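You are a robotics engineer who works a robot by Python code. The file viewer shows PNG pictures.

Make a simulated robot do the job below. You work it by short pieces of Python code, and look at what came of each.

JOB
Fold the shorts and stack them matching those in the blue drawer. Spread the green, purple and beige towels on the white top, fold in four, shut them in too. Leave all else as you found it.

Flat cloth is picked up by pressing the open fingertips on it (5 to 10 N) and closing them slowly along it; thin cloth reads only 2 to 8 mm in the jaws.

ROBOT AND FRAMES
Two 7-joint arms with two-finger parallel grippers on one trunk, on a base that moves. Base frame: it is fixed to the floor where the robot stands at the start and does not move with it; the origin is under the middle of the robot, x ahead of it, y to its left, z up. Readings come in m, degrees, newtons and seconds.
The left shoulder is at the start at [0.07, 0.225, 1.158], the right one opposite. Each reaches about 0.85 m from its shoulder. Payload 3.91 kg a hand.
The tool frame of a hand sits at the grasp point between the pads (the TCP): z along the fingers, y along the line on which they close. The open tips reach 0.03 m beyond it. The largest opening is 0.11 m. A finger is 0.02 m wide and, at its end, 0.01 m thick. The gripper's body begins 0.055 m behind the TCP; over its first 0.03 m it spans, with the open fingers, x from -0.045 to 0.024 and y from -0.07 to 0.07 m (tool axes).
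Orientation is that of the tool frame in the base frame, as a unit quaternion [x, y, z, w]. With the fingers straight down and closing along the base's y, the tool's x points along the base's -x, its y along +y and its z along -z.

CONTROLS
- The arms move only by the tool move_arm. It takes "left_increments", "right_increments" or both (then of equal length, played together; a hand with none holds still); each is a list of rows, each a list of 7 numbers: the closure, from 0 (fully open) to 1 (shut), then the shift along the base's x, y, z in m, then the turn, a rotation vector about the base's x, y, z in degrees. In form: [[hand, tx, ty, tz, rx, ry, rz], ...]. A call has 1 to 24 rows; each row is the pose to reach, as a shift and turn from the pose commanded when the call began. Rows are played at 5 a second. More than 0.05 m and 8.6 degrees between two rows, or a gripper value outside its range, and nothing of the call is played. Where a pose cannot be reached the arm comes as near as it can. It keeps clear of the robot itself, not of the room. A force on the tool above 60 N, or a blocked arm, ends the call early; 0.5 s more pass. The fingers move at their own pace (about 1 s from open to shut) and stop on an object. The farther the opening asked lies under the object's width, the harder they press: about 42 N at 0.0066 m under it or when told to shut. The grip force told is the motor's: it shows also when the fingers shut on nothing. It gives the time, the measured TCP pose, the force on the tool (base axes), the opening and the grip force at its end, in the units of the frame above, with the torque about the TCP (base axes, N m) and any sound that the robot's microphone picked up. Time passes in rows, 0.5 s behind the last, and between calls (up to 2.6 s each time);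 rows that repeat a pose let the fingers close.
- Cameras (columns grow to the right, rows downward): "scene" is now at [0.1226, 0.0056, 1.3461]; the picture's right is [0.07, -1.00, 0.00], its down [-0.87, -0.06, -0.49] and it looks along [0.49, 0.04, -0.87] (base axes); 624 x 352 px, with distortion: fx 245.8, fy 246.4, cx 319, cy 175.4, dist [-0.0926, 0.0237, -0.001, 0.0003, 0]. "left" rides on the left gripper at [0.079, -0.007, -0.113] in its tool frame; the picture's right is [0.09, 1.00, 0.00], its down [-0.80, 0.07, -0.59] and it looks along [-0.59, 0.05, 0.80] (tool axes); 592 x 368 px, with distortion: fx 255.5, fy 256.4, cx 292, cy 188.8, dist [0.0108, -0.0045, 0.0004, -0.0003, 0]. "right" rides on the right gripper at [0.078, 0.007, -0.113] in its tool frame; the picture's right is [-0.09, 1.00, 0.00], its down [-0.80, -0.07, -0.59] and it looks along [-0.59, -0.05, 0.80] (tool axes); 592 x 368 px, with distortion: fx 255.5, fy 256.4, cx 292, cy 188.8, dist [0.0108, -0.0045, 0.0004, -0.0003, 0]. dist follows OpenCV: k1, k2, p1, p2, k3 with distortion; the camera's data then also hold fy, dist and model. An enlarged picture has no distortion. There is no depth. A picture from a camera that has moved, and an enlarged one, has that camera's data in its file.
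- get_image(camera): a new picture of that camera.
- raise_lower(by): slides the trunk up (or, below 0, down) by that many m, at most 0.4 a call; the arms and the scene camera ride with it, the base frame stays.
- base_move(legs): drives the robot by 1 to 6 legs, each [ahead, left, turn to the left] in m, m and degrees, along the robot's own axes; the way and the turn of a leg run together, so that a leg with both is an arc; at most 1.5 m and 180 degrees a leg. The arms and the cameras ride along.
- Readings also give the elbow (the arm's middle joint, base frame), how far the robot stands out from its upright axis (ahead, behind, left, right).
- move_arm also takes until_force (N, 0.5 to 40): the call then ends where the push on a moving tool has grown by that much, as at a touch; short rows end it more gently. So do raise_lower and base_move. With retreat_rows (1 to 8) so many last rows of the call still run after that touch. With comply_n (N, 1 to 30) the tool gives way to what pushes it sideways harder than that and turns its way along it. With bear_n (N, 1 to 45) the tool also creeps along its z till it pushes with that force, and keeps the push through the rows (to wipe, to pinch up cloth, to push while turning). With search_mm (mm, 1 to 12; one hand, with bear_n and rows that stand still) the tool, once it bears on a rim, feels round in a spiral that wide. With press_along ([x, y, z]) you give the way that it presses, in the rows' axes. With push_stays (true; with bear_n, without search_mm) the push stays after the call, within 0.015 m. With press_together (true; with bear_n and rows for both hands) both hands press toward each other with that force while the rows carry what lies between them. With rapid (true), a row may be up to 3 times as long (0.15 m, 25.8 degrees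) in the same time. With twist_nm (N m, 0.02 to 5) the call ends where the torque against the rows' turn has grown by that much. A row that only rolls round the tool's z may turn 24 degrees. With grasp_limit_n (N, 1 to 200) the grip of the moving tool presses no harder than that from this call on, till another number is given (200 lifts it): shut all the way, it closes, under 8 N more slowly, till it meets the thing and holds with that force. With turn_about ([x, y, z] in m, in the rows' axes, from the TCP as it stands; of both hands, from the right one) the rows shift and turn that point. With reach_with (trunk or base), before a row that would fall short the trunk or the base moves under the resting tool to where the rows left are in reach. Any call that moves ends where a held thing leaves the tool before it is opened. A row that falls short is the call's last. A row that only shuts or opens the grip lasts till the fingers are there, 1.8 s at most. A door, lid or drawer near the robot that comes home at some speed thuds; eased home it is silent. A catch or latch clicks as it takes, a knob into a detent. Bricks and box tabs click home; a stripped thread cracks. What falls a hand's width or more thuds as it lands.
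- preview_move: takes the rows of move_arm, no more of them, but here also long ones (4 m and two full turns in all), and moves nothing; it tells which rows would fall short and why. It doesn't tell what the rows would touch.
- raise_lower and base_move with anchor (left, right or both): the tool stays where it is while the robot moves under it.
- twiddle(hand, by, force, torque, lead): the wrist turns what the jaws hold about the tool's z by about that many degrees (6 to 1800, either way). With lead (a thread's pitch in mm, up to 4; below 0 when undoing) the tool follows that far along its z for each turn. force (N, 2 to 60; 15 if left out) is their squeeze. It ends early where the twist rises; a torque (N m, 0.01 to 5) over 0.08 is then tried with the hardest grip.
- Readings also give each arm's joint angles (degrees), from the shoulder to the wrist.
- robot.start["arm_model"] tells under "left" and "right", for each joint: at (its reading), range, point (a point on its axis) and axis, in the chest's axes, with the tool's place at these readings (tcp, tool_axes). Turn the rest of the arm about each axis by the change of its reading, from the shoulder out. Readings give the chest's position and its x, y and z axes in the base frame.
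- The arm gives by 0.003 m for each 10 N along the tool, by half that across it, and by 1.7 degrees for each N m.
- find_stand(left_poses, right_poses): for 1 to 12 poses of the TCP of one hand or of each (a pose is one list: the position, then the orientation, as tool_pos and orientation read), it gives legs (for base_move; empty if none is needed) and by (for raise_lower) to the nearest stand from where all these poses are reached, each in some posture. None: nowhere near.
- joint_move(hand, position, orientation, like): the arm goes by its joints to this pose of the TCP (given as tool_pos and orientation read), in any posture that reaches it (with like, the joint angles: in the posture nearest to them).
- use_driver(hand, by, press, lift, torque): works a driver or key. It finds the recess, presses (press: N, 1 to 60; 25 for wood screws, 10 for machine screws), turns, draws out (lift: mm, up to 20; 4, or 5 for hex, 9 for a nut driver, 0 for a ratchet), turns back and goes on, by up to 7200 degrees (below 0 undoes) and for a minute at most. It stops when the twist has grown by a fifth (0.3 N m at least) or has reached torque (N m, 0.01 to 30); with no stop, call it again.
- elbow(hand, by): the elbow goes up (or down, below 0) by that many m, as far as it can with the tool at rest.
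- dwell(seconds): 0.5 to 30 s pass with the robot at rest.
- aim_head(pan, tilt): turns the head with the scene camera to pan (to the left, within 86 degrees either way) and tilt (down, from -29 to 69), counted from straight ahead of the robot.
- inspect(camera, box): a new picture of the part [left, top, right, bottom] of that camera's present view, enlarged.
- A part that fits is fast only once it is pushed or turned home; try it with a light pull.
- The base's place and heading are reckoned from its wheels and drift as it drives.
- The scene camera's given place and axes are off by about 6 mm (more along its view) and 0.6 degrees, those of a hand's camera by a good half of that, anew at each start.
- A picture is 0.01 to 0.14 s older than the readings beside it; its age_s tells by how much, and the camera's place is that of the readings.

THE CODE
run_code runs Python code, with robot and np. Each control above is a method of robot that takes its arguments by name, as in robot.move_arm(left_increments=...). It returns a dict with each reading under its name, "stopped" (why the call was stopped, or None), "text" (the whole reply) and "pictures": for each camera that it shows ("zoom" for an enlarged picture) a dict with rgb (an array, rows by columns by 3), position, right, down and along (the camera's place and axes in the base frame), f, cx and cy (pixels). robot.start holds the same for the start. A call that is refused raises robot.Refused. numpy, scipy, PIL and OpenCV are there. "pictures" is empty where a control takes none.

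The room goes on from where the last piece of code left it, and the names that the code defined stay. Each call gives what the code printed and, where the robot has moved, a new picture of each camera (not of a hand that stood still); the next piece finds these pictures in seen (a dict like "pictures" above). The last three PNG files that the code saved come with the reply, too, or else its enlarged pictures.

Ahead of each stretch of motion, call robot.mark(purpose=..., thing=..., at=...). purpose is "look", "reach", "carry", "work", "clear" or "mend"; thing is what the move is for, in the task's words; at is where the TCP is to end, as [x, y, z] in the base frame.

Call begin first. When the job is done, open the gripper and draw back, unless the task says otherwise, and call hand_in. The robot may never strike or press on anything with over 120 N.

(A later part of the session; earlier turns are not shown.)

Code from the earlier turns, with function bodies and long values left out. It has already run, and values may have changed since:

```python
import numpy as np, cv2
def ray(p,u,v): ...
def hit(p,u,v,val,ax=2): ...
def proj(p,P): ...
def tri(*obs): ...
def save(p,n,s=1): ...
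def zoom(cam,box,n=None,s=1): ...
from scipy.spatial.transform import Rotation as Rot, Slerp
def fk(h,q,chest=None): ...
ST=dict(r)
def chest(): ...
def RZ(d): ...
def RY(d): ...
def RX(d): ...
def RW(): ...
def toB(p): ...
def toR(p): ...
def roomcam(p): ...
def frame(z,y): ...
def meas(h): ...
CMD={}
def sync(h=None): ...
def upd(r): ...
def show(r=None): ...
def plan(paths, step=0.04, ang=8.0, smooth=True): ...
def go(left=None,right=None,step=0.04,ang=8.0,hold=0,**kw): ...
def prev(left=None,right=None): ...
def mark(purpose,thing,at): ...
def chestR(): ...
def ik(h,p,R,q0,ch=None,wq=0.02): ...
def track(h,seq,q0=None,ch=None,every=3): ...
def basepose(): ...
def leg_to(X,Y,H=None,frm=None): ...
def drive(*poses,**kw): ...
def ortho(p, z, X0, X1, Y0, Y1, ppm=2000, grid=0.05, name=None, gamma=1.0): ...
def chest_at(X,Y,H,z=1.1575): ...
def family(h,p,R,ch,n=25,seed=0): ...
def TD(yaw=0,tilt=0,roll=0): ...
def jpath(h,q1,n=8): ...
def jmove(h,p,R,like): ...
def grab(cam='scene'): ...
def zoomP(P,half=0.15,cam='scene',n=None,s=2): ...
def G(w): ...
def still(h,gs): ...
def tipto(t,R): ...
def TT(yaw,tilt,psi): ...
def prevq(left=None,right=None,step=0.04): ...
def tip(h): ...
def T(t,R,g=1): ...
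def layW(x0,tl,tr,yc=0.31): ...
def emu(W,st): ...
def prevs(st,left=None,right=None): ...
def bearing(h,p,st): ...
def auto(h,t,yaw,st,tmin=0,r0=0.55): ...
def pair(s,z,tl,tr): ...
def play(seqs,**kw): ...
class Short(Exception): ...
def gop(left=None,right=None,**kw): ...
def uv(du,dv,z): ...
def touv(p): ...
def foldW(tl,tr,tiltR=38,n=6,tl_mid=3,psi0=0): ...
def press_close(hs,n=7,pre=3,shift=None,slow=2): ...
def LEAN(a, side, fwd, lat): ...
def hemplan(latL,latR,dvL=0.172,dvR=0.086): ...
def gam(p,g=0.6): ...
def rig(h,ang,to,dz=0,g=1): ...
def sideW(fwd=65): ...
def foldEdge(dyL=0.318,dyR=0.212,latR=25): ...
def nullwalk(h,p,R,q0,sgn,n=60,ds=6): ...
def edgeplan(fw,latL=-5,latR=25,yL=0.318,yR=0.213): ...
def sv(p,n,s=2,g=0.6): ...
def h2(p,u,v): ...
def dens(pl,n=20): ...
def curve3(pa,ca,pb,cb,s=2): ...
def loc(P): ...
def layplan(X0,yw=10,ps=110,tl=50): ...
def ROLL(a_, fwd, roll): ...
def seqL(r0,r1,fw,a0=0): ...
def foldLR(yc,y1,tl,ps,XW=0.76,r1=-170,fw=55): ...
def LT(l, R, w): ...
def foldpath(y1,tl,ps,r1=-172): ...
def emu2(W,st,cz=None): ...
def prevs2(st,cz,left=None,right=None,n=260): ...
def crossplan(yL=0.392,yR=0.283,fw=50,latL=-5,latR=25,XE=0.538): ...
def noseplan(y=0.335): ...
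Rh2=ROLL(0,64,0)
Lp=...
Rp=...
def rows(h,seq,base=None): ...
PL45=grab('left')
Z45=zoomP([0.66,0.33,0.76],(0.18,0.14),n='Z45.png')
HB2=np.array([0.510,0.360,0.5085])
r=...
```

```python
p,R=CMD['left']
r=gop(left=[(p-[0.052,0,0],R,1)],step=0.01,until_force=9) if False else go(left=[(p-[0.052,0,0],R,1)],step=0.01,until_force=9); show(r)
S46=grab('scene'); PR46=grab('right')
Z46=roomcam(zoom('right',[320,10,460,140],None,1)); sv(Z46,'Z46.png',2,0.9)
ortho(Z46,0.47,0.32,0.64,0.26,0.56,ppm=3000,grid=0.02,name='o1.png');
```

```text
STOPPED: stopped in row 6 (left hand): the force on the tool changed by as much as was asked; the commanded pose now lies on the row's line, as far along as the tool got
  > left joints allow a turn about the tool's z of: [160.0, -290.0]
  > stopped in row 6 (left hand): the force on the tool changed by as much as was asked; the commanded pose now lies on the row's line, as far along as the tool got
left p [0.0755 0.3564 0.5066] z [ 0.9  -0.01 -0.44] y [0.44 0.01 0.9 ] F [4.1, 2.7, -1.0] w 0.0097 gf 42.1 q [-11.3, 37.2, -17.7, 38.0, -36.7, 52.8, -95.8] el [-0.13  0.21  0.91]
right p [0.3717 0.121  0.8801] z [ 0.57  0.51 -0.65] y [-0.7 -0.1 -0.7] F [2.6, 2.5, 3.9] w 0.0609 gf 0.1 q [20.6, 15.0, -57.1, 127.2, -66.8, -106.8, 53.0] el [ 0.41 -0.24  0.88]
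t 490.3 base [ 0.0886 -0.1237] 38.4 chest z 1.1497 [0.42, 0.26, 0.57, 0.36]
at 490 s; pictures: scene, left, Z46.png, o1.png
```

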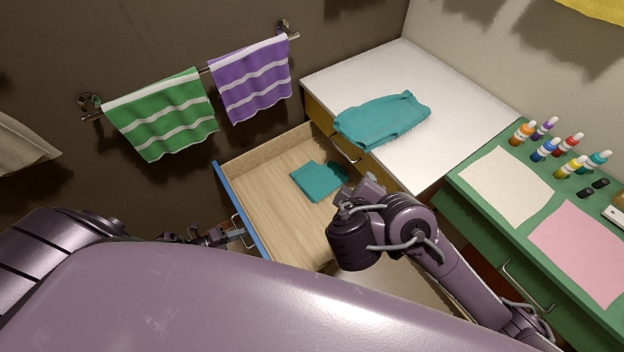

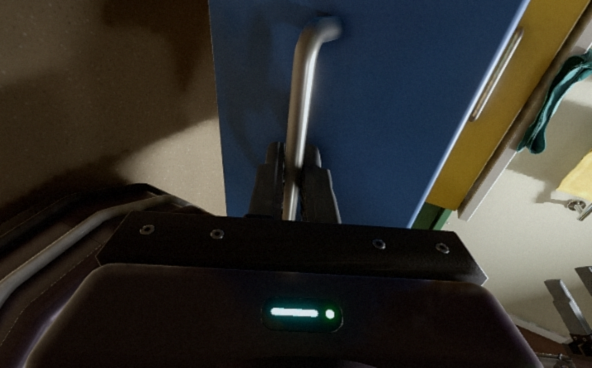

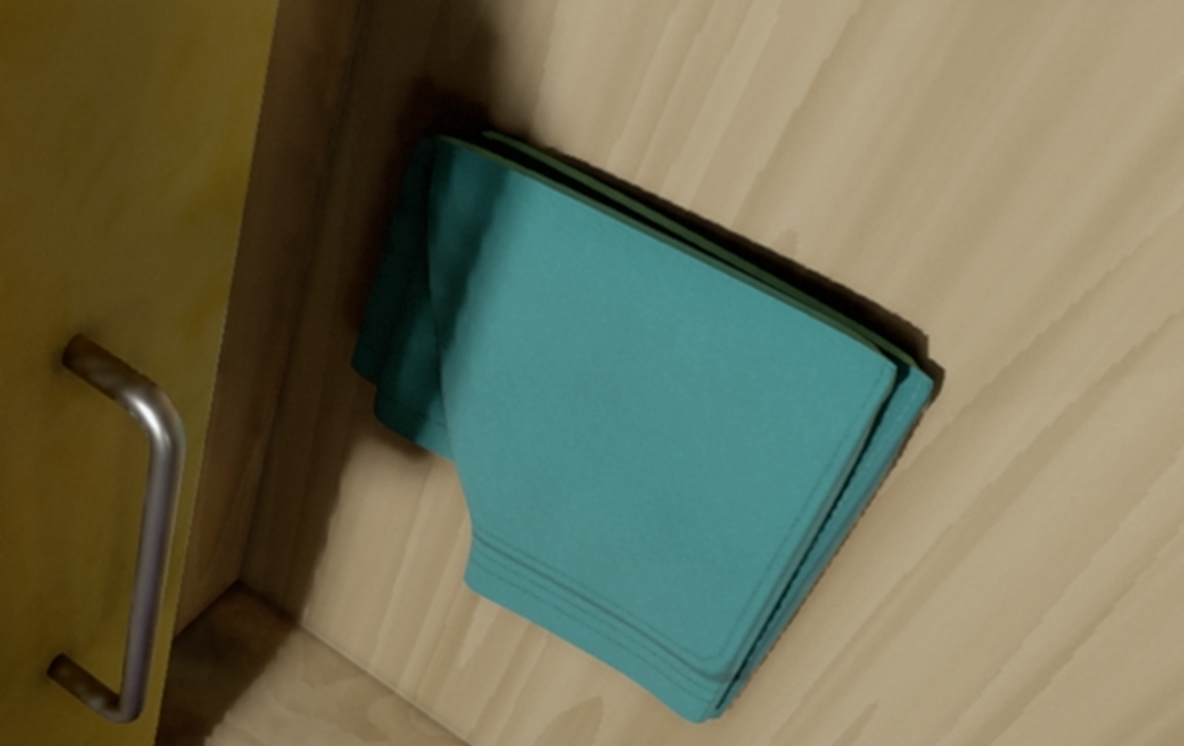

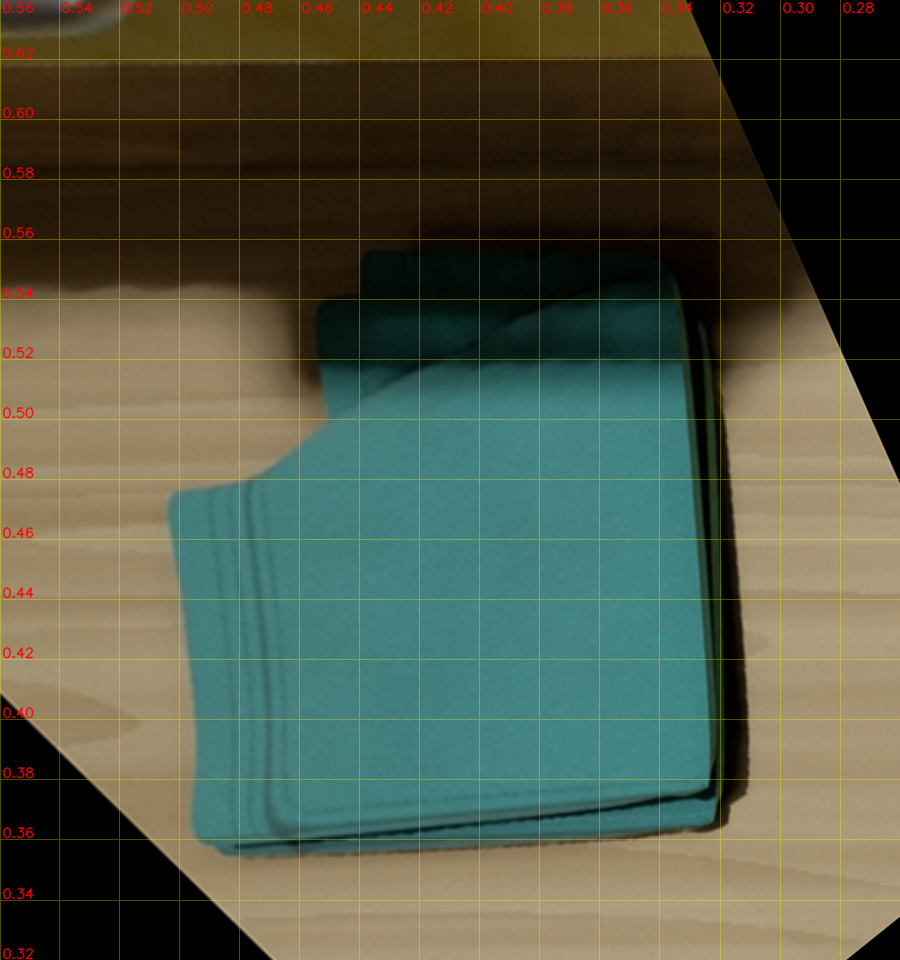

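```python
def noseplan(y=0.325):
    Rn=LEAN(0,-1,55,8)
    return [T([0.48,y-0.02,0.80],Rn),T([0.54,y,0.75],Rn),T([0.54,y,0.79],Rn),T([0.53,y,0.87],LEAN(0,-1,45,8)),T([0.49,y,0.93],LEAN(0,-1,40,8)),T([0.43,y,0.85],LEAN(0,-1,28,8)),T([0.40,0.35,0.74],LEAN(0,-1,8,8)),T([0.40,0.42,0.70],TT(45,12,70)),
            T([0.435,0.51,0.66],TT(4,22,75)),T([0.44,0.43,0.57],TT(4,36,82)),T([0.448,0.355,0.495],TT(4,52,86)),T([0.448,0.30,0.54],TT(4,52,86))]
for st_ in ((0.05,0.03,25),(0.10,0.08,25),(0.10,0.10,35),(0.10,0.05,45),(0.12,0.02,55),(0.14,0.05,60)):
  for cz in (1.15,1.22):
    AL,AR=crossplan()
    print(st_,cz,'cross:',prevs2(st_,cz,None,AR,110)); print('      nose:',prevs2(st_,cz,None,noseplan(),130))
```

```text
(0.05, 0.03, 25) 1.15 cross: every row is in reach
      nose: right : row 5, 6, 7, 8, 9, 10, 11 (row 5: the arm would meet the robot's body; short by 0.071 m and 5.0 degrees; another posture o
(0.05, 0.03, 25) 1.22 cross: every row is in reach
      nose: right : row 5, 6, 7, 8, 9, 10, 11, 12 (row 5: the arm would meet the robot's body; short by 0.023 m and 2.0 degrees; another postu
(0.1, 0.08, 25) 1.15 cross: every row is in reach
      nose: right : row 4, 5, 6, 7, 8, 9, 10 (row 4: the arm would meet the robot's body; short by 0.034 m and 4.0 degrees; another posture of
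(0.1, 0.08, 25) 1.22 cross: every row is in reach
      nose: right : row 5, 6, 8, 9, 10, 11 (row 5: the arm would meet the robot's body; short by 0.053 m and 4.0 degrees; another posture of t
(0.1, 0.1, 35) 1.15 cross: right : row 9 (row 9: the arm would meet the robot's body; short by 0.02 m and 1.0 degrees; another posture of
      nose: right : row 4, 5, 6, 7, 8, 9 (row 4: the arm would meet the robot's body; short by 0.046 m and 5.0 degrees; another posture of the
(0.1, 0.1, 35) 1.22 cross: right : row 8, 9 (row 8: the arm would meet the robot's body; short by 0.029 m and 4.0 degrees; another postur
      nose: right : row 5, 6, 7, 9 (row 5: the arm would meet the robot's body; short by 0.068 m and 5.0 degrees; another posture of the arm r
(0.1, 0.05, 45) 1.15 cross: right : row 6, 7, 9 (row 6: the arm would meet the robot's body; short by 0.007 m and 2.0 degrees; another pos
      nose: right : row 4, 5, 6, 7, 8, 9 (row 4: the arm would meet the robot's body; short by 0.061 m and 7.0 degrees; another posture of the
(0.1, 0.05, 45) 1.22 cross: right : row 8, 9 (row 8: the arm would meet the robot's body; short by 0.03 m and 4.0 degrees; another posture
      nose: right : row 5, 6, 7, 9 (row 5: the arm would meet the robot's body; short by 0.07 m and 5.0 degrees; another posture of the arm re
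(0.12, 0.02, 55) 1.15 cross: right : row 6, 7, 8, 9 (row 6: the arm would meet the robot's body; short by 0.009 m and 3.0 degrees; another 
      nose: right : row 1, 4, 5, 6, 7, 8, 9 (row 1: the arm would meet the robot's body; short by 0.044 m and 12.0 degrees; another posture of
(0.12, 0.02, 55) 1.22 cross: right : row 9 (row 9: the arm would meet the robot's body; short by 0.059 m and 2.0 degrees; another posture o
      nose: right : row 5, 6, 7, 9 (row 5: the arm would meet the robot's body; short by 0.071 m and 5.0 degrees; another posture of the arm r
(0.14, 0.05, 60) 1.15 cross: right : row 6, 7, 8, 9 (row 6: the arm would meet the robot's body; short by 0.024 m and 7.0 degrees; another 
      nose: right : row 1, 2, 4, 5, 6, 7, 8, 9 (row 1: joint 6 at its end; short by 0.083 m and 22.0 degrees; another posture of the arm reach
(0.14, 0.05, 60) 1.22 cross: right : row 9 (row 9: the arm would meet the robot's body; short by 0.041 m and 1.0 degrees; another posture o
      nose: right : row 1, 4, 5, 6, 7, 9 (row 1: joint 6 at its end; short by 0.041 m and 9.0 degrees; another posture of the arm reaches the
at 490 s; pictures: scene
```

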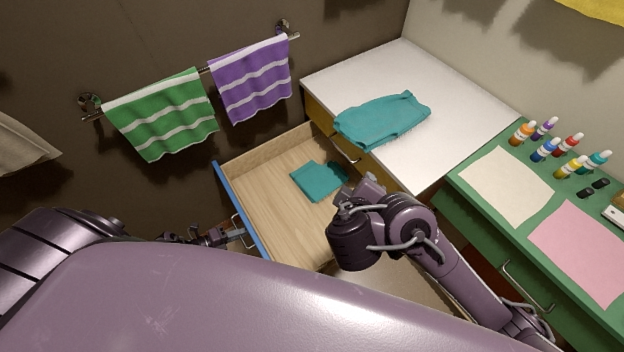

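```python
def noseplanL(y=0.325,lean=40,ps=70):
    Rn=LEAN(0,-1,55,0)
    return [T([0.48,y,0.80],Rn),T([0.54,y,0.75],Rn),T([0.54,y,0.79],Rn),T([0.53,y,0.87],LEAN(0,-1,48,0)),T([0.49,y,0.93],LEAN(0,-1,42,0)),T([0.44,y,0.85],LEAN(0,-1,30,0)),T([0.41,0.35,0.74],LEAN(0,-1,12,0)),T([0.41,0.42,0.70],TT(45,12,20)),
            T([0.435,0.51,0.66],TT(4,15,50)),T([0.44,0.43,0.57],TT(4,lean*0.7,ps)),T([0.448,0.355,0.495],TT(4,lean,ps+8)),T([0.448,0.30,0.54],TT(4,lean,ps+8))]
def prevL(st_,cz,W_,n=150):
    pre=[(CMD['left'][0]+[-0.03,0,0.2],ROLL(0,60,0),0.5),(np.array([0.357,0.258,0.86]),ROLL(13,50,0),0.5)]
    seq=pre+emu2([T([0.47,0.39,0.84],ROLL(0,50,-90))]+W_,st_,cz)
    t=robot.preview_move(left_increments=rows('left',seq),right_increments=rows('right',[(CMD['right'][0]+[0.05,-0.25,0.05],CMD['right'][1],0.5)]*len(seq)))['text']
    return t.replace('; with reach_with the robot looks for a place from which the rows are in reach','').replace('hand would fall short','').replace(' (1 is at the shoulder)','')[:n]
for st_ in ((0.05,0.03,25),(0.02,0.05,20),(0.05,0.08,15),(0.08,0.03,25)):
  for cz in (1.15,1.2):
    print(st_,cz,prevL(st_,cz,noseplanL()),'|',prevL(st_,cz,noseplanL(lean=50,ps=78),100))
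```

```text
(0.05, 0.03, 25) 1.15 left : row 8, 9, 10, 11, 12, 13 (row 8: the arm would meet the robot's body; short by 0.046 m and 6.0 degrees; another posture of the arm reaches the  | left : row 8, 9, 10, 11, 12, 13, 14 (row 8: the arm would meet the robot's body; short by 0.046 m an
(0.05, 0.03, 25) 1.2 left : row 8, 9, 10, 11, 12, 13, 14 (row 8: the arm would meet the robot's body; short by 0.012 m and 1.0 degrees; another posture of the arm reaches  | left : row 8, 9, 10, 11, 12, 13, 14, 15 (row 8: the arm would meet the robot's body; short by 0.012 
(0.02, 0.05, 20) 1.15 left : row 8, 9, 10, 11, 12, 13 (row 8: the arm would meet the robot's body; short by 0.037 m and 3.0 degrees; another posture of the arm reaches the  | left : row 8, 9, 10, 11, 12, 13, 14, 15 (row 8: the arm would meet the robot's body; short by 0.037 
(0.02, 0.05, 20) 1.2 left : row 14, 15 (row 14: the arm is stretched; short by 0.019 m and 2.0 degrees; another posture of the arm reaches the last pose)
right : row 1, 2, | left : row 14, 15 (row 14: the arm is stretched; short by 0.051 m and 8.0 degrees; the last pose is 
(0.05, 0.08, 15) 1.15 right : row 1, 2, 3, 4, 5, 6, 7, 8, 9, 10, 11, 12, 13, 14, 15 (row 1: joint 4 at its end; short by 0.175 m and 0.0 degrees; the last pose is in reach  | right : row 1, 2, 3, 4, 5, 6, 7, 8, 9, 10, 11, 12, 13, 14, 15 (row 1: joint 4 at its end; short by 0
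(0.05, 0.08, 15) 1.2 right : row 1, 2, 3, 4, 5, 6, 7, 8, 9, 10, 11, 12, 13, 14, 15 (row 1: joint 4 at its end; short by 0.175 m and 0.0 degrees; the last pose is in reach  | left : row 14, 15 (row 14: the arm is stretched; short by 0.028 m and 4.0 degrees; the last pose is 
(0.08, 0.03, 25) 1.15 left : row 8, 9, 10, 11 (row 8: joint 5, 7 at its end; short by 0.048 m and 6.0 degrees; another posture of the arm reaches the last pose)
right : row | left : row 8, 9, 10, 11 (row 8: joint 5, 7 at its end; short by 0.048 m and 6.0 degrees; another pos
(0.08, 0.03, 25) 1.2 left : row 8, 9, 10, 11 (row 8: joint 5, 7 at its end; short by 0.014 m and 2.0 degrees; another posture of the arm reaches the last pose)
right : row | left : row 8, 9, 10, 11, 14, 15 (row 8: joint 5, 7 at its end; short by 0.014 m and 2.0 degrees; the
at 490 s; pictures: scene
```

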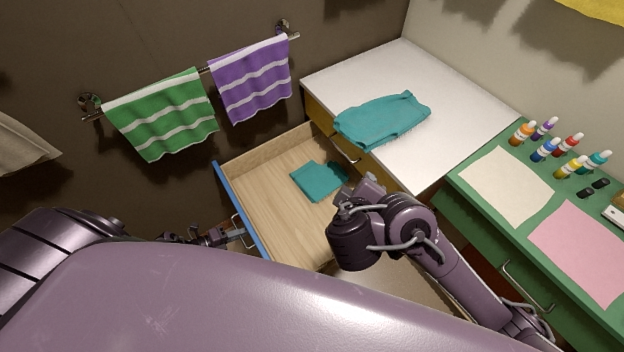

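```python
def prevB(st_,cz,AL,AR,n=250):
    pre=[(CMD['left'][0]+[-0.03,0,0.2],ROLL(0,60,0),0.5),(np.array([0.357,0.29,0.86]),ROLL(13,50,0),0.5)]
    t=robot.preview_move(left_increments=rows('left',pre+emu2(AL,st_,cz)),right_increments=rows('right',[(*CMD['right'],0.5)]*2+emu2(AR,st_,cz)))['text']
    return t.replace('; with reach_with the robot looks for a place from which the rows are in reach','').replace('hand would fall short','').replace(' (1 is at the shoulder)','')[:n]
AL,AR=crossplan()
for st_ in ((0.05,0.08,15),(0.05,0.11,15),(0.04,0.10,18),(0.05,0.13,12)):
    print(st_,prevB(st_,1.15,AL,AR))
```

```text
(0.05, 0.08, 15) every row is in reach
(0.05, 0.11, 15) every row is in reach
(0.04, 0.1, 18) every row is in reach
(0.05, 0.13, 12) every row is in reach
at 490 s; pictures: scene
```

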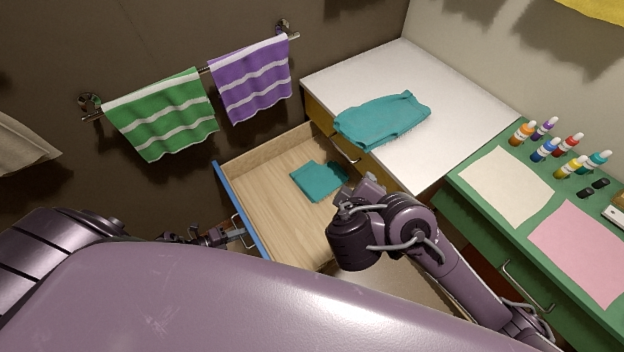

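```python
stC=(0.05,0.09,15)
RLc=LEAN(0,1,50,-5); RRc=LEAN(0,-1,50,25)
eL=emu([T([0.465,0.392,0.825],RLc,G(0.06))],stC)[0]; eR=emu([T([0.465,0.255,0.83],RRc,G(0.06))],stC)[0]
p,R=CMD['left']
mark('clear','blue drawer',p+[-0.05,0,0.03])
r=play({'left':[(p,R,0.8),(p,R,0.6),(p,R,0.6)]+[(p-d*R[:,2],R,0.6) for d in (0.012,0.03,0.05)]})
Lp=[(p+[-0.04,-0.01,0.13],ROLL(5,58,0),0.55),(np.array([0.13,0.33,0.74]),ROLL(12,54,0),0.5),eL]
pr,Rr_=CMD['right']; Rp=[(pr+(eR[0]-pr)*f,Slerp([0,1],Rot.from_matrix([Rr_,eR[1]]))(f).as_matrix(),eR[2]) for f in (0.3,0.6,1)]
print(eL[0],eR[0],prevq(Lp,Rp)[:250])
mark('reach','shorts',tipto([0.465,0.392,0.825],RLc))
r=gop(left=Lp,right=Rp,step=0.045)
r=drive(stC); show(r)
S47=grab('scene'); PL47=grab('left'); PR47=grab('right')
Z47=zoomP([0.64,0.33,0.76],(0.2,0.16),n='Z47.png')
ortho(Z47,0.762,0.46,0.88,0.12,0.54,ppm=2200,grid=0.05,name='o1.png',gamma=0.8);
```

```text
[0.3271 0.3118 0.8442] [0.3896 0.1729 0.8475] every row is in reach
left p [0.4478 0.3906 0.8444] z [ 0.76 -0.1  -0.64] y [ 0.65 -0.01  0.76] F [2.9, -0.2, -0.7] w 0.0587 gf 0.2 q [-17.4, 31.3, 4.2, 130.4, -44.8, -43.7, -35.0] el [-0.03  0.46  0.9 ]
right p [0.4471 0.2378 0.8474] z [ 0.7   0.41 -0.58] y [-0.64  0.01 -0.77] F [1.3, -1.2, 3.3] w 0.0609 gf 0.0 q [69.3, 20.0, -97.9, 118.9, -59.4, -77.1, 79.0] el [ 0.46 -0.13  1.04]
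t 497.5 base [0.0472 0.0868] 13.8 chest z 1.1496 [0.51, 0.26, 0.46, 0.37]
at 497 s; pictures: scene, right, left, Z47.png, o1.png
```

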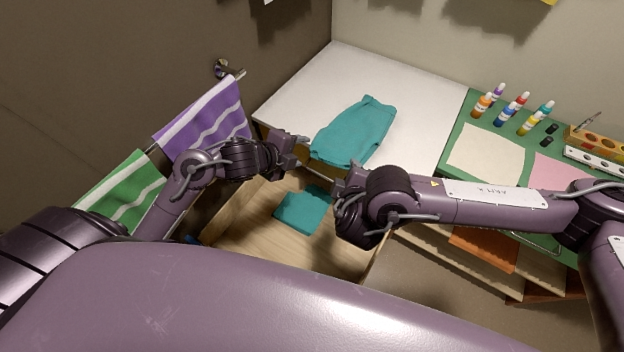

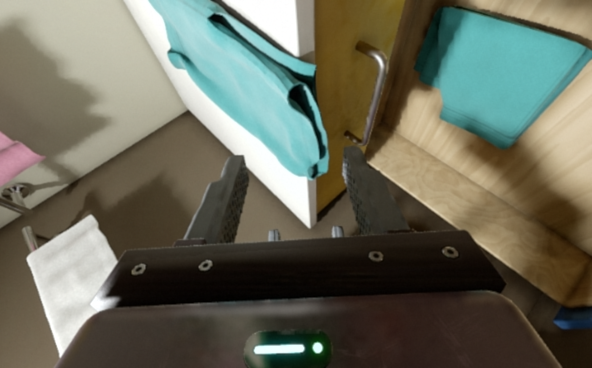

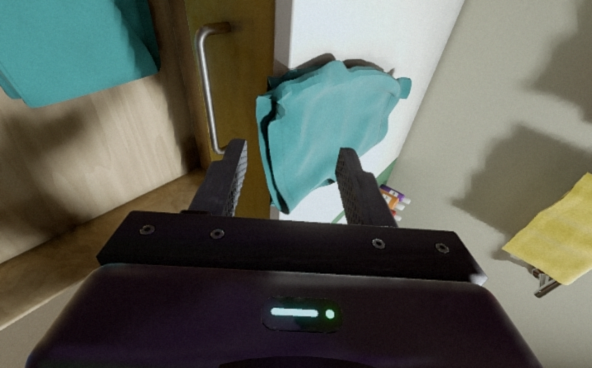

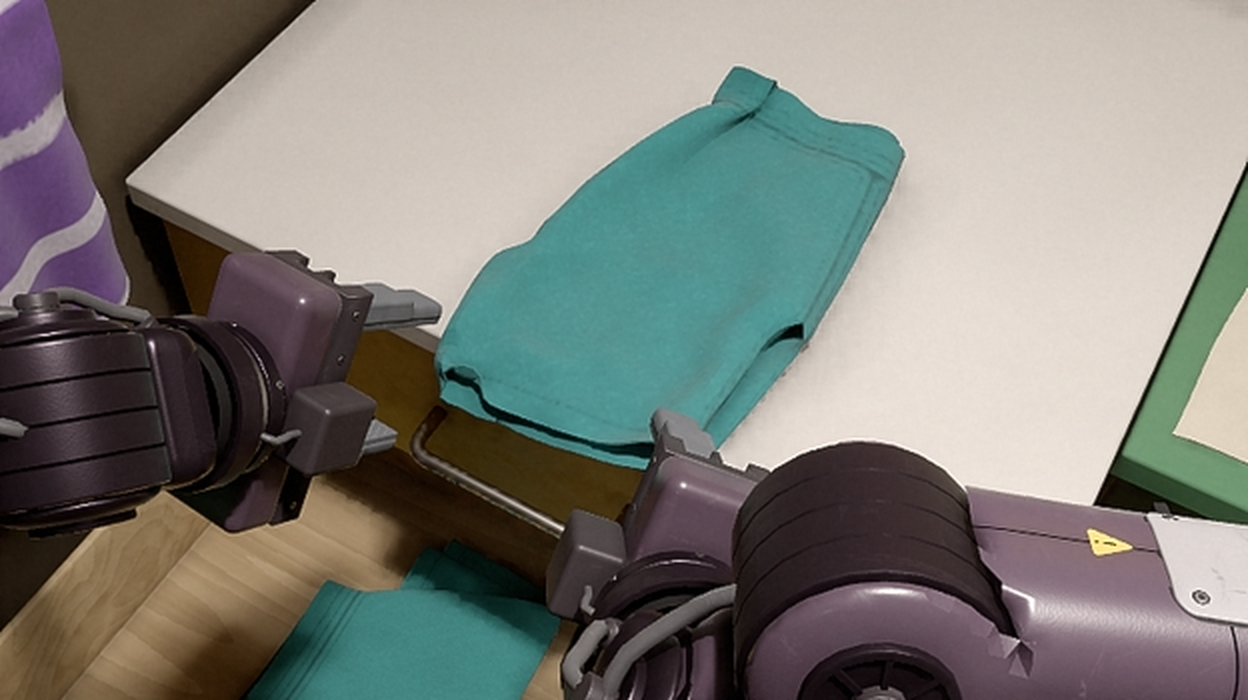

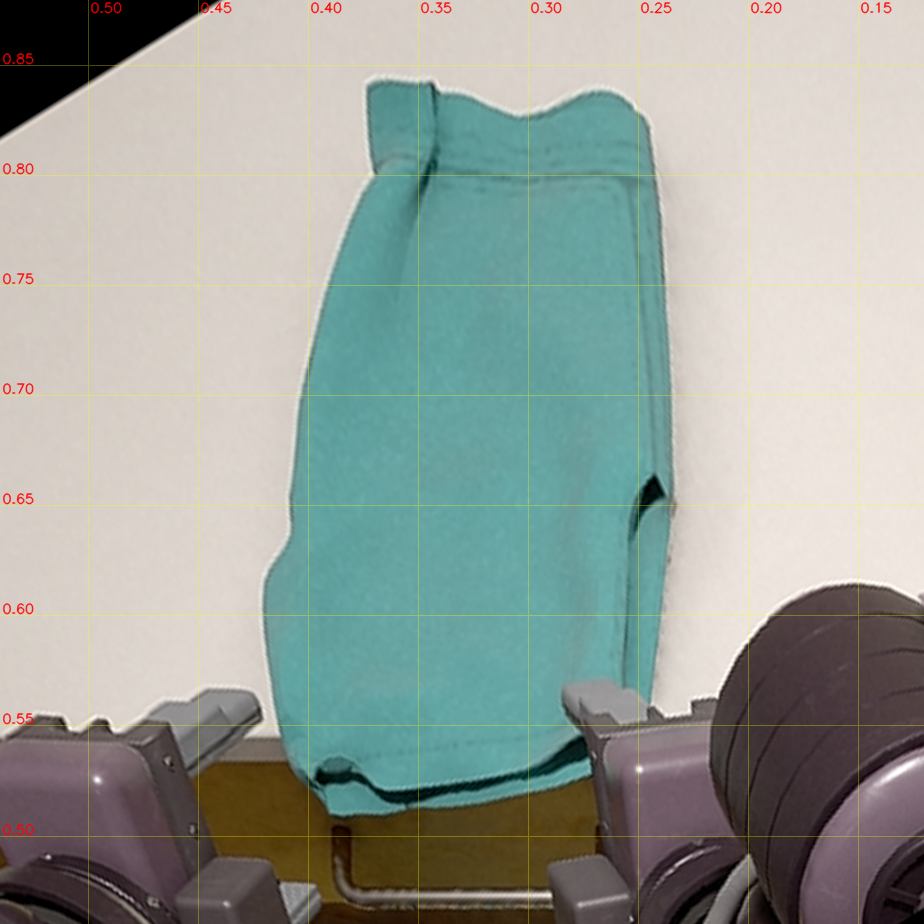

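```python
ZL=roomcam(zoom('left',[200,40,400,225],None,1)); sv(ZL,'ZL.png',2,0.8)
ZR=roomcam(zoom('right',[230,30,400,235],None,1)); sv(ZR,'ZR.png',2,0.8)
```

```text
at 497 s; pictures: ZL.png, ZR.png
```

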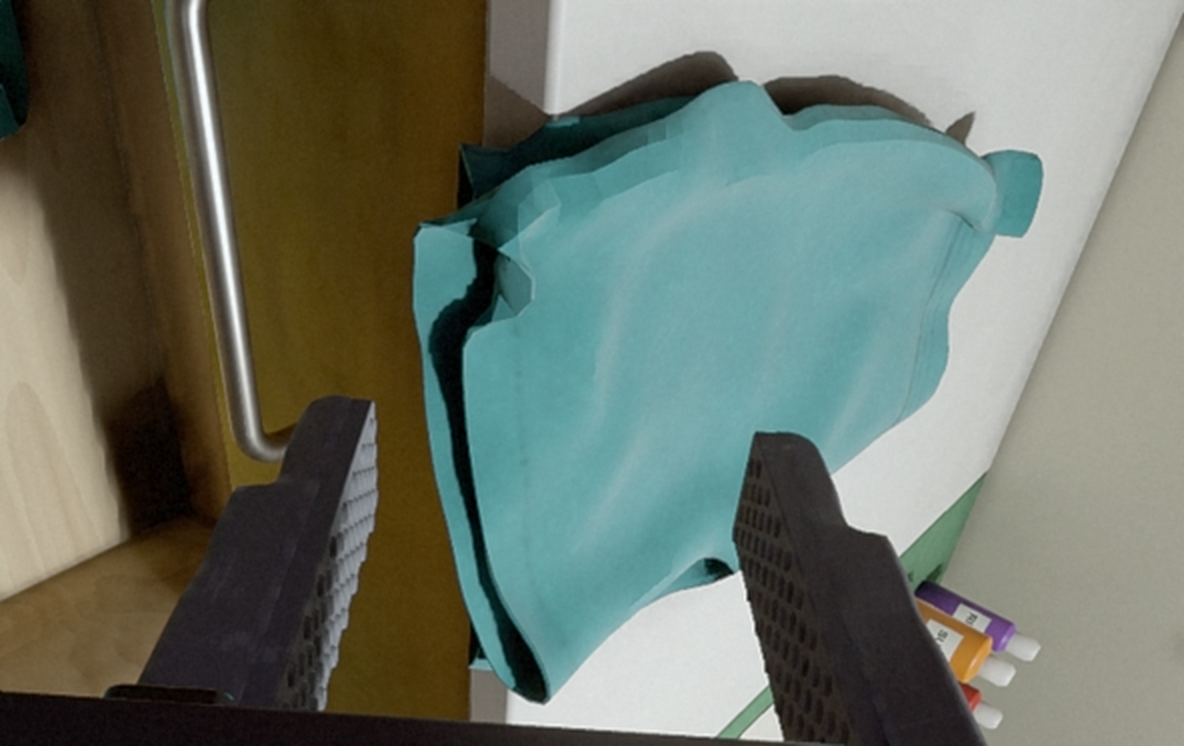

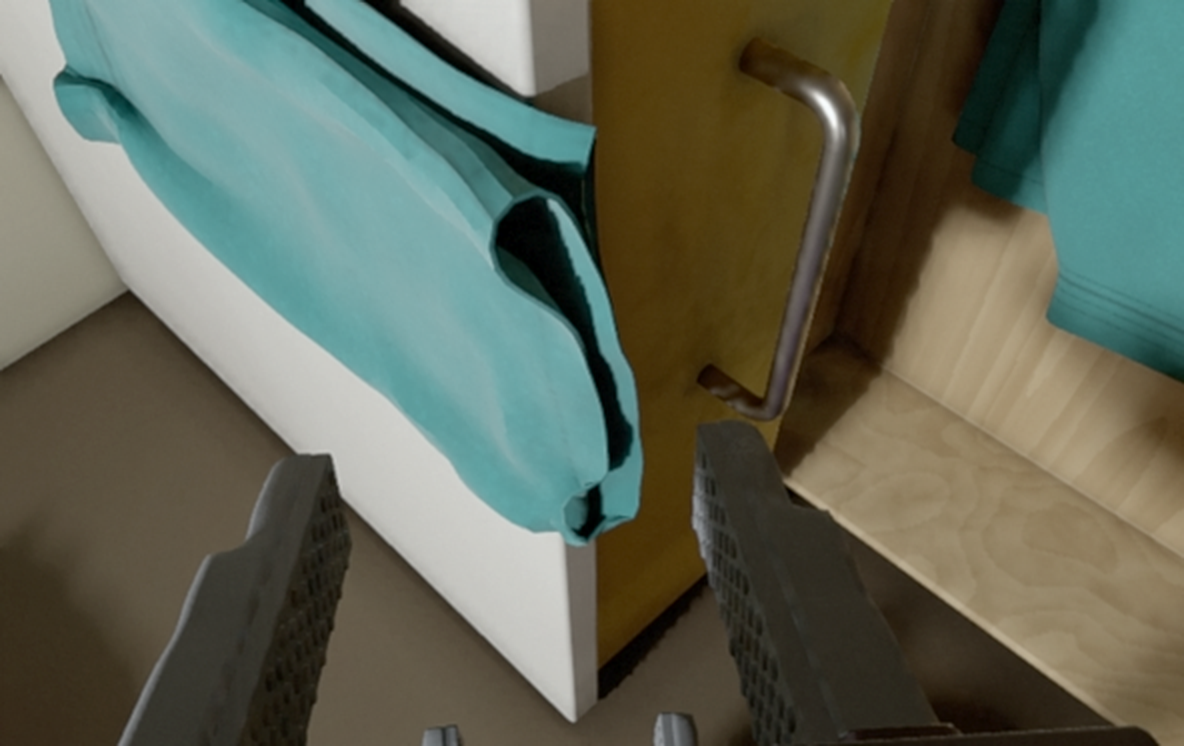

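```python
print('top leg outer lower',tri(h2(ZL,418,226),h2(ZR,637,517)),tri(h2(ZL,418,226),h2(Z47,441,400)))
print('top leg pinch',tri(h2(ZL,470,333),h2(ZR,606,478)))
print('top leg inner',tri(h2(ZL,542,702),h2(ZR,515,200)))
print('bottom leg inner',tri(h2(ZL,471,668),h2(ZR,595,128)))
for p_,pts_ in ((ZL,[(556,10),(550,110),(506,715)]),(ZR,[(531,10),(534,92),(566,545),(575,720)])):
    print([hit(p_,u_/2,v_/2,0.76).round(3).tolist() for u_,v_ in pts_])
print('bottom outer',hit(ZL,462/2,147/2,0.752),hit(ZL,462/2,147/2,0.745))
def line_from(pA,a1,a2,pB,b1,b2):
    def pl(p,q1,q2):
        o,d1=ray(p,q1[0]/2,q1[1]/2); _,d2=ray(p,q2[0]/2,q2[1]/2); n=np.cross(d1,d2); n/=np.linalg.norm(n); return n,n@o
    n1,c1=pl(pA,a1,a2); n2,c2=pl(pB,b1,b2)
    return [np.linalg.solve(np.array([n1,n2,[0,1,0]]),[c1,c2,y_]).round(4) for y_ in (0.25,0.42)]
print(line_from(ZR,(531,10),(575,720),Z47,(128,183),(435,335)),line_from(ZL,(556,10),(506,715),Z47,(128,183),(435,335)))
```

```text
top leg outer lower (array([0.5041, 0.3936, 0.756 ]), [0.002001610379190691, 0.002001610379190783]) (array([0.5122, 0.3909, 0.7527]), [0.0016711679221108593, 0.0016711679221106837])
top leg pinch (array([0.5118, 0.3704, 0.7636]), [0.0020253304676070903, 0.002025330467607047])
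top leg inner (array([0.5231, 0.2574, 0.7827]), [0.003066965710189624, 0.0030669657101898055])
bottom leg inner (array([0.5222, 0.2531, 0.7571]), [0.0016468509450038888, 0.0016468509450038376])
[[0.541, 0.429, 0.76], [0.541, 0.41, 0.76], [0.539, 0.22, 0.76]]
[[0.535, 0.231, 0.76], [0.536, 0.249, 0.76], [0.534, 0.444, 0.76], [0.536, 0.647, 0.76]]
bottom outer [0.5234 0.4039 0.752 ] [0.5306 0.4004 0.745 ]
[array([0.5618, 0.25  , 0.7372]), array([0.5606, 0.42  , 0.7383])] [array([0.5559, 0.25  , 0.7462]), array([0.5527, 0.42  , 0.7504])]
at 497 s; pictures: none, as the robot has not moved
```

```python
yLc,yRc=0.379,0.277
def scoop(y,R,xe,w0=0.06,w1=0.042,ztop=0.772,dy=0):
    return [LT([xe-0.04,y+dy,0.742],R,w0),LT([xe-0.012,y,0.728],R,w0),LT([xe,y,0.730],R,w0),LT([xe,y,0.752],R,w0-0.008),LT([xe,y,ztop],R,w1)]
Lp=scoop(yLc,RLc,0.532); Rp=scoop(yRc,RRc,0.530,dy=-0.012)
mark('reach','shorts',Lp[-1][0])
r=gop(left=Lp,right=Rp,step=[0.03,0.016,0.012,0.012,0.012])
ZL=roomcam(zoom('left',[200,40,400,225],None,1)); sv(ZL,'ZL.png',2,0.8)
gs=[0.78,0.92,1,1,1]
r=play({'left':still('left',gs),'right':still('right',gs)}); show(r)
ZL2=roomcam(zoom('left',[200,40,400,225],None,1)); sv(ZL2,'ZL2.png',2,0.8)
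ZR=roomcam(zoom('right',[200,40,400,225],None,1)); sv(ZR,'ZR.png',2,0.8)
```

```text
> left joints allow a turn about the tool's z of: [160.0, -80.0]
  > right joints allow a turn about the tool's z of: [260.0, -90.0]
left p [0.5226 0.3816 0.8076] z [ 0.77 -0.09 -0.64] y [ 0.64 -0.    0.77] F [3.4, -0.3, 0.2] w 0.0044 gf 27.4 q [-4.7, 25.0, -7.7, 114.8, -32.8, -45.8, -48.0] el [0.03 0.44 0.88]
right p [0.5226 0.2638 0.8064] z [ 0.7   0.42 -0.58] y [-0.64  0.   -0.77] F [0.0, 0.1, 3.0] w 0.004 gf 32.0 q [90.0, 10.6, -123.2, 104.6, -32.8, -59.3, 78.7] el [ 0.47 -0.08  1.14]
t 507.0 base [0.0472 0.0869] 13.8 chest z 1.1498 [0.56, 0.26, 0.42, 0.33]
at 507 s; pictures: scene, right, left, ZL.png, ZL2.png, ZR.png
```

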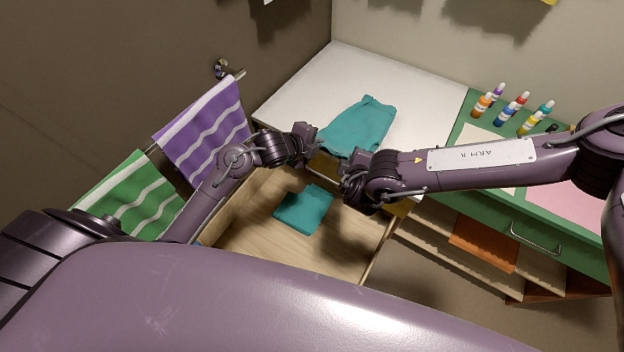

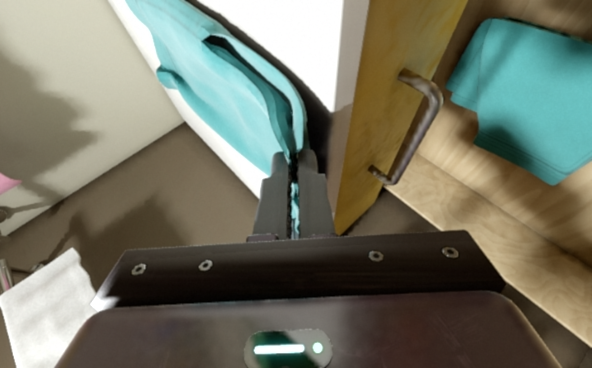

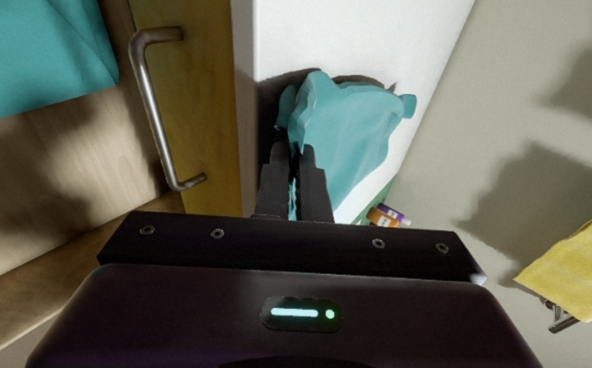

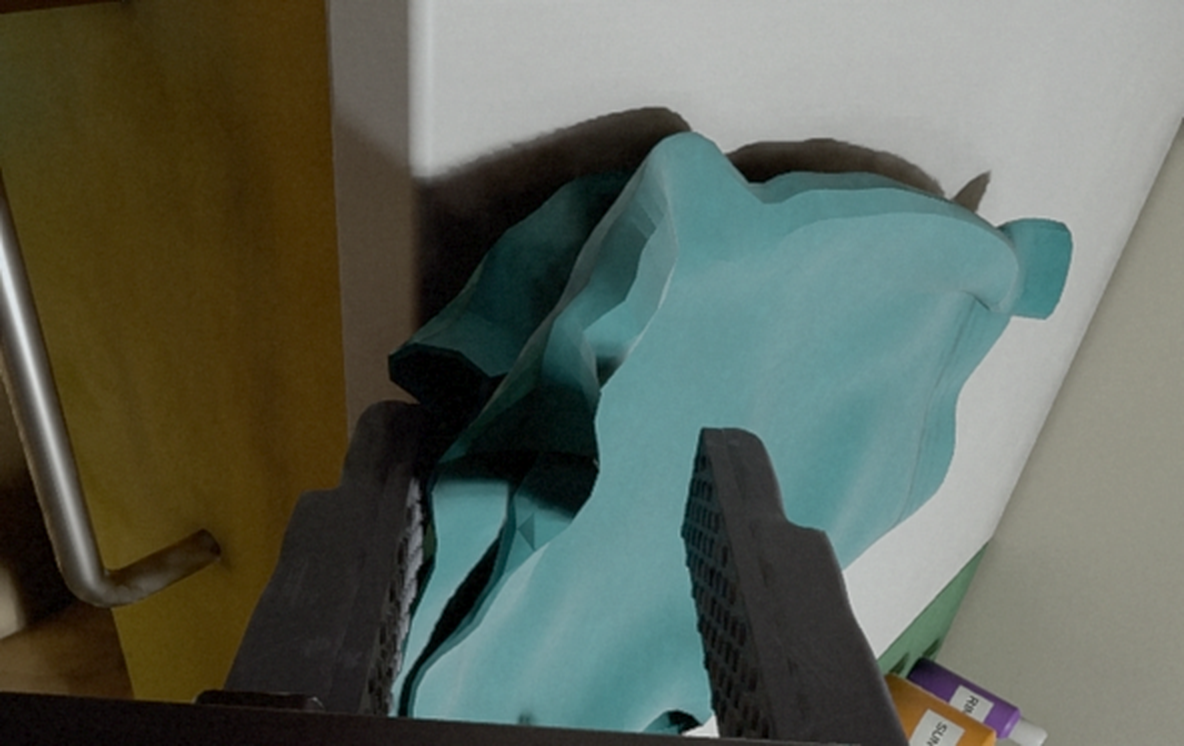

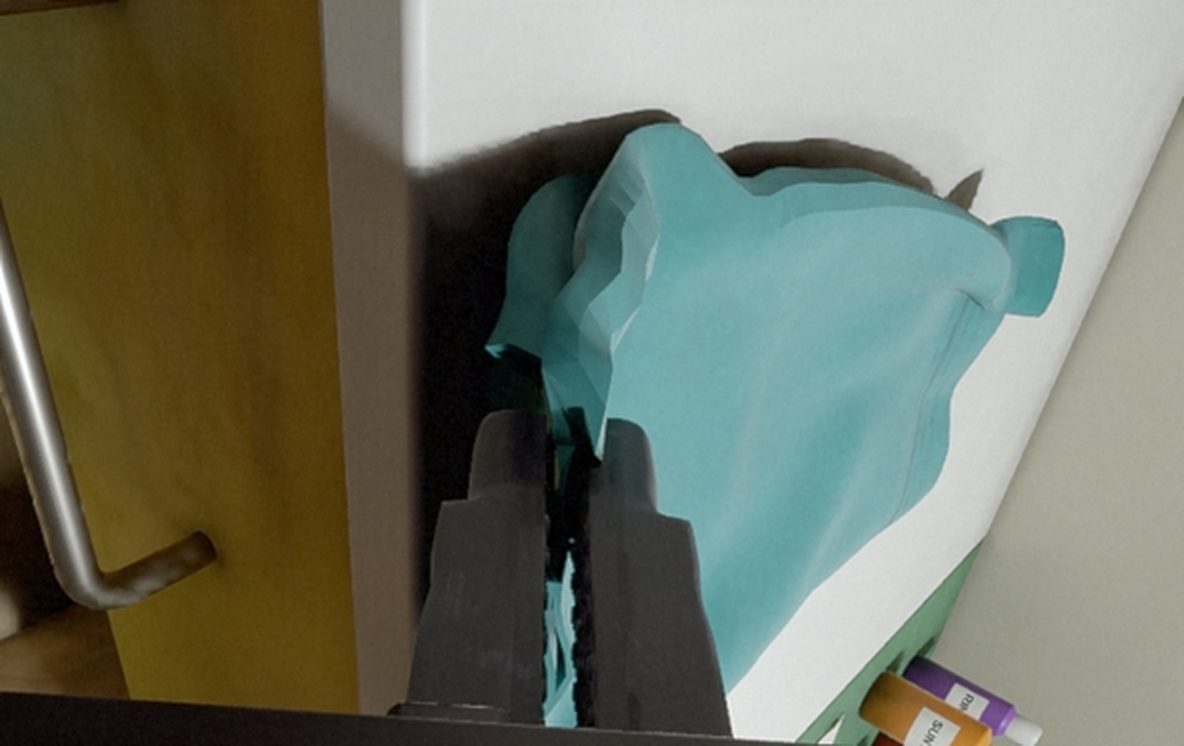

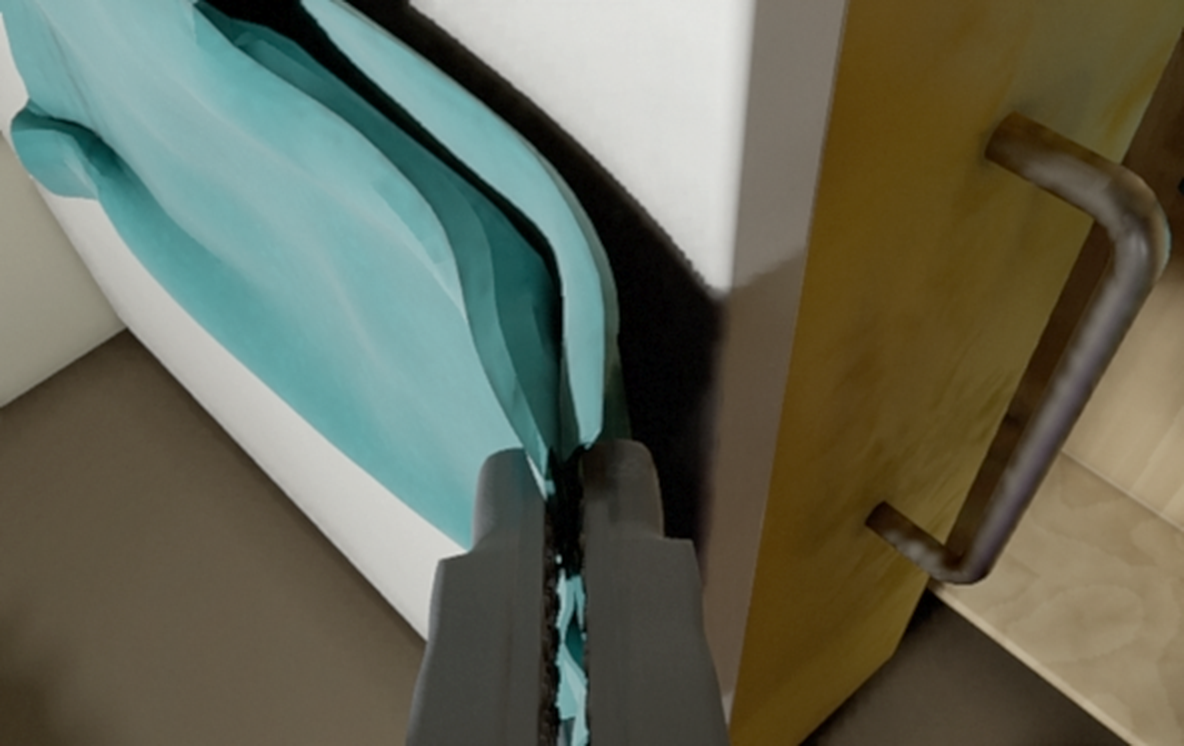

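```python
def cw(X,z,f): return T([X,yLc,z],LEAN(0,1,f,-5)),T([X,yRc,z],LEAN(0,-1,f,25))
W_=[cw(0.505,0.815,46),cw(0.468,0.848,38)]
mark('work','shorts',cw(0.604,0.797,10)[0][0])
r=gop(left=[w[0] for w in W_],right=[w[1] for w in W_],step=0.016); show(r)
Z48=zoomP([0.62,0.33,0.76],(0.16,0.14),n='Z48.png')
ortho(Z48,0.768,0.46,0.80,0.16,0.50,ppm=2500,grid=0.05,name='o1.png',gamma=0.8);
PL48=grab('left'); sv(PL48,'PL48.png',2,0.8)
```

```text
> left joints allow a turn about the tool's z of: [190.0, -160.0]
  > right joints allow a turn about the tool's z of: [280.0, -210.0]
left p [0.4497 0.3812 0.8715] z [ 0.62 -0.09 -0.78] y [ 0.79 -0.01  0.62] F [2.5, 0.4, -1.4] w 0.0044 gf 27.8 q [7.9, 37.9, -5.1, 128.4, -82.9, -47.8, 8.4] el [0.07 0.51 0.92]
right p [0.451  0.2643 0.8695] z [ 0.56  0.42 -0.72] y [-0.79  0.   -0.61] F [2.3, -0.2, 3.2] w 0.004 gf 32.1 q [83.0, 13.6, -98.0, 115.0, -70.6, -53.4, 99.3] el [ 0.47 -0.09  1.11]
t 508.9 base [0.0472 0.0869] 13.8 chest z 1.1497 [0.49, 0.26, 0.49, 0.34]
at 510 s; pictures: scene, right, left, Z48.png, o1.png, PL48.png
```

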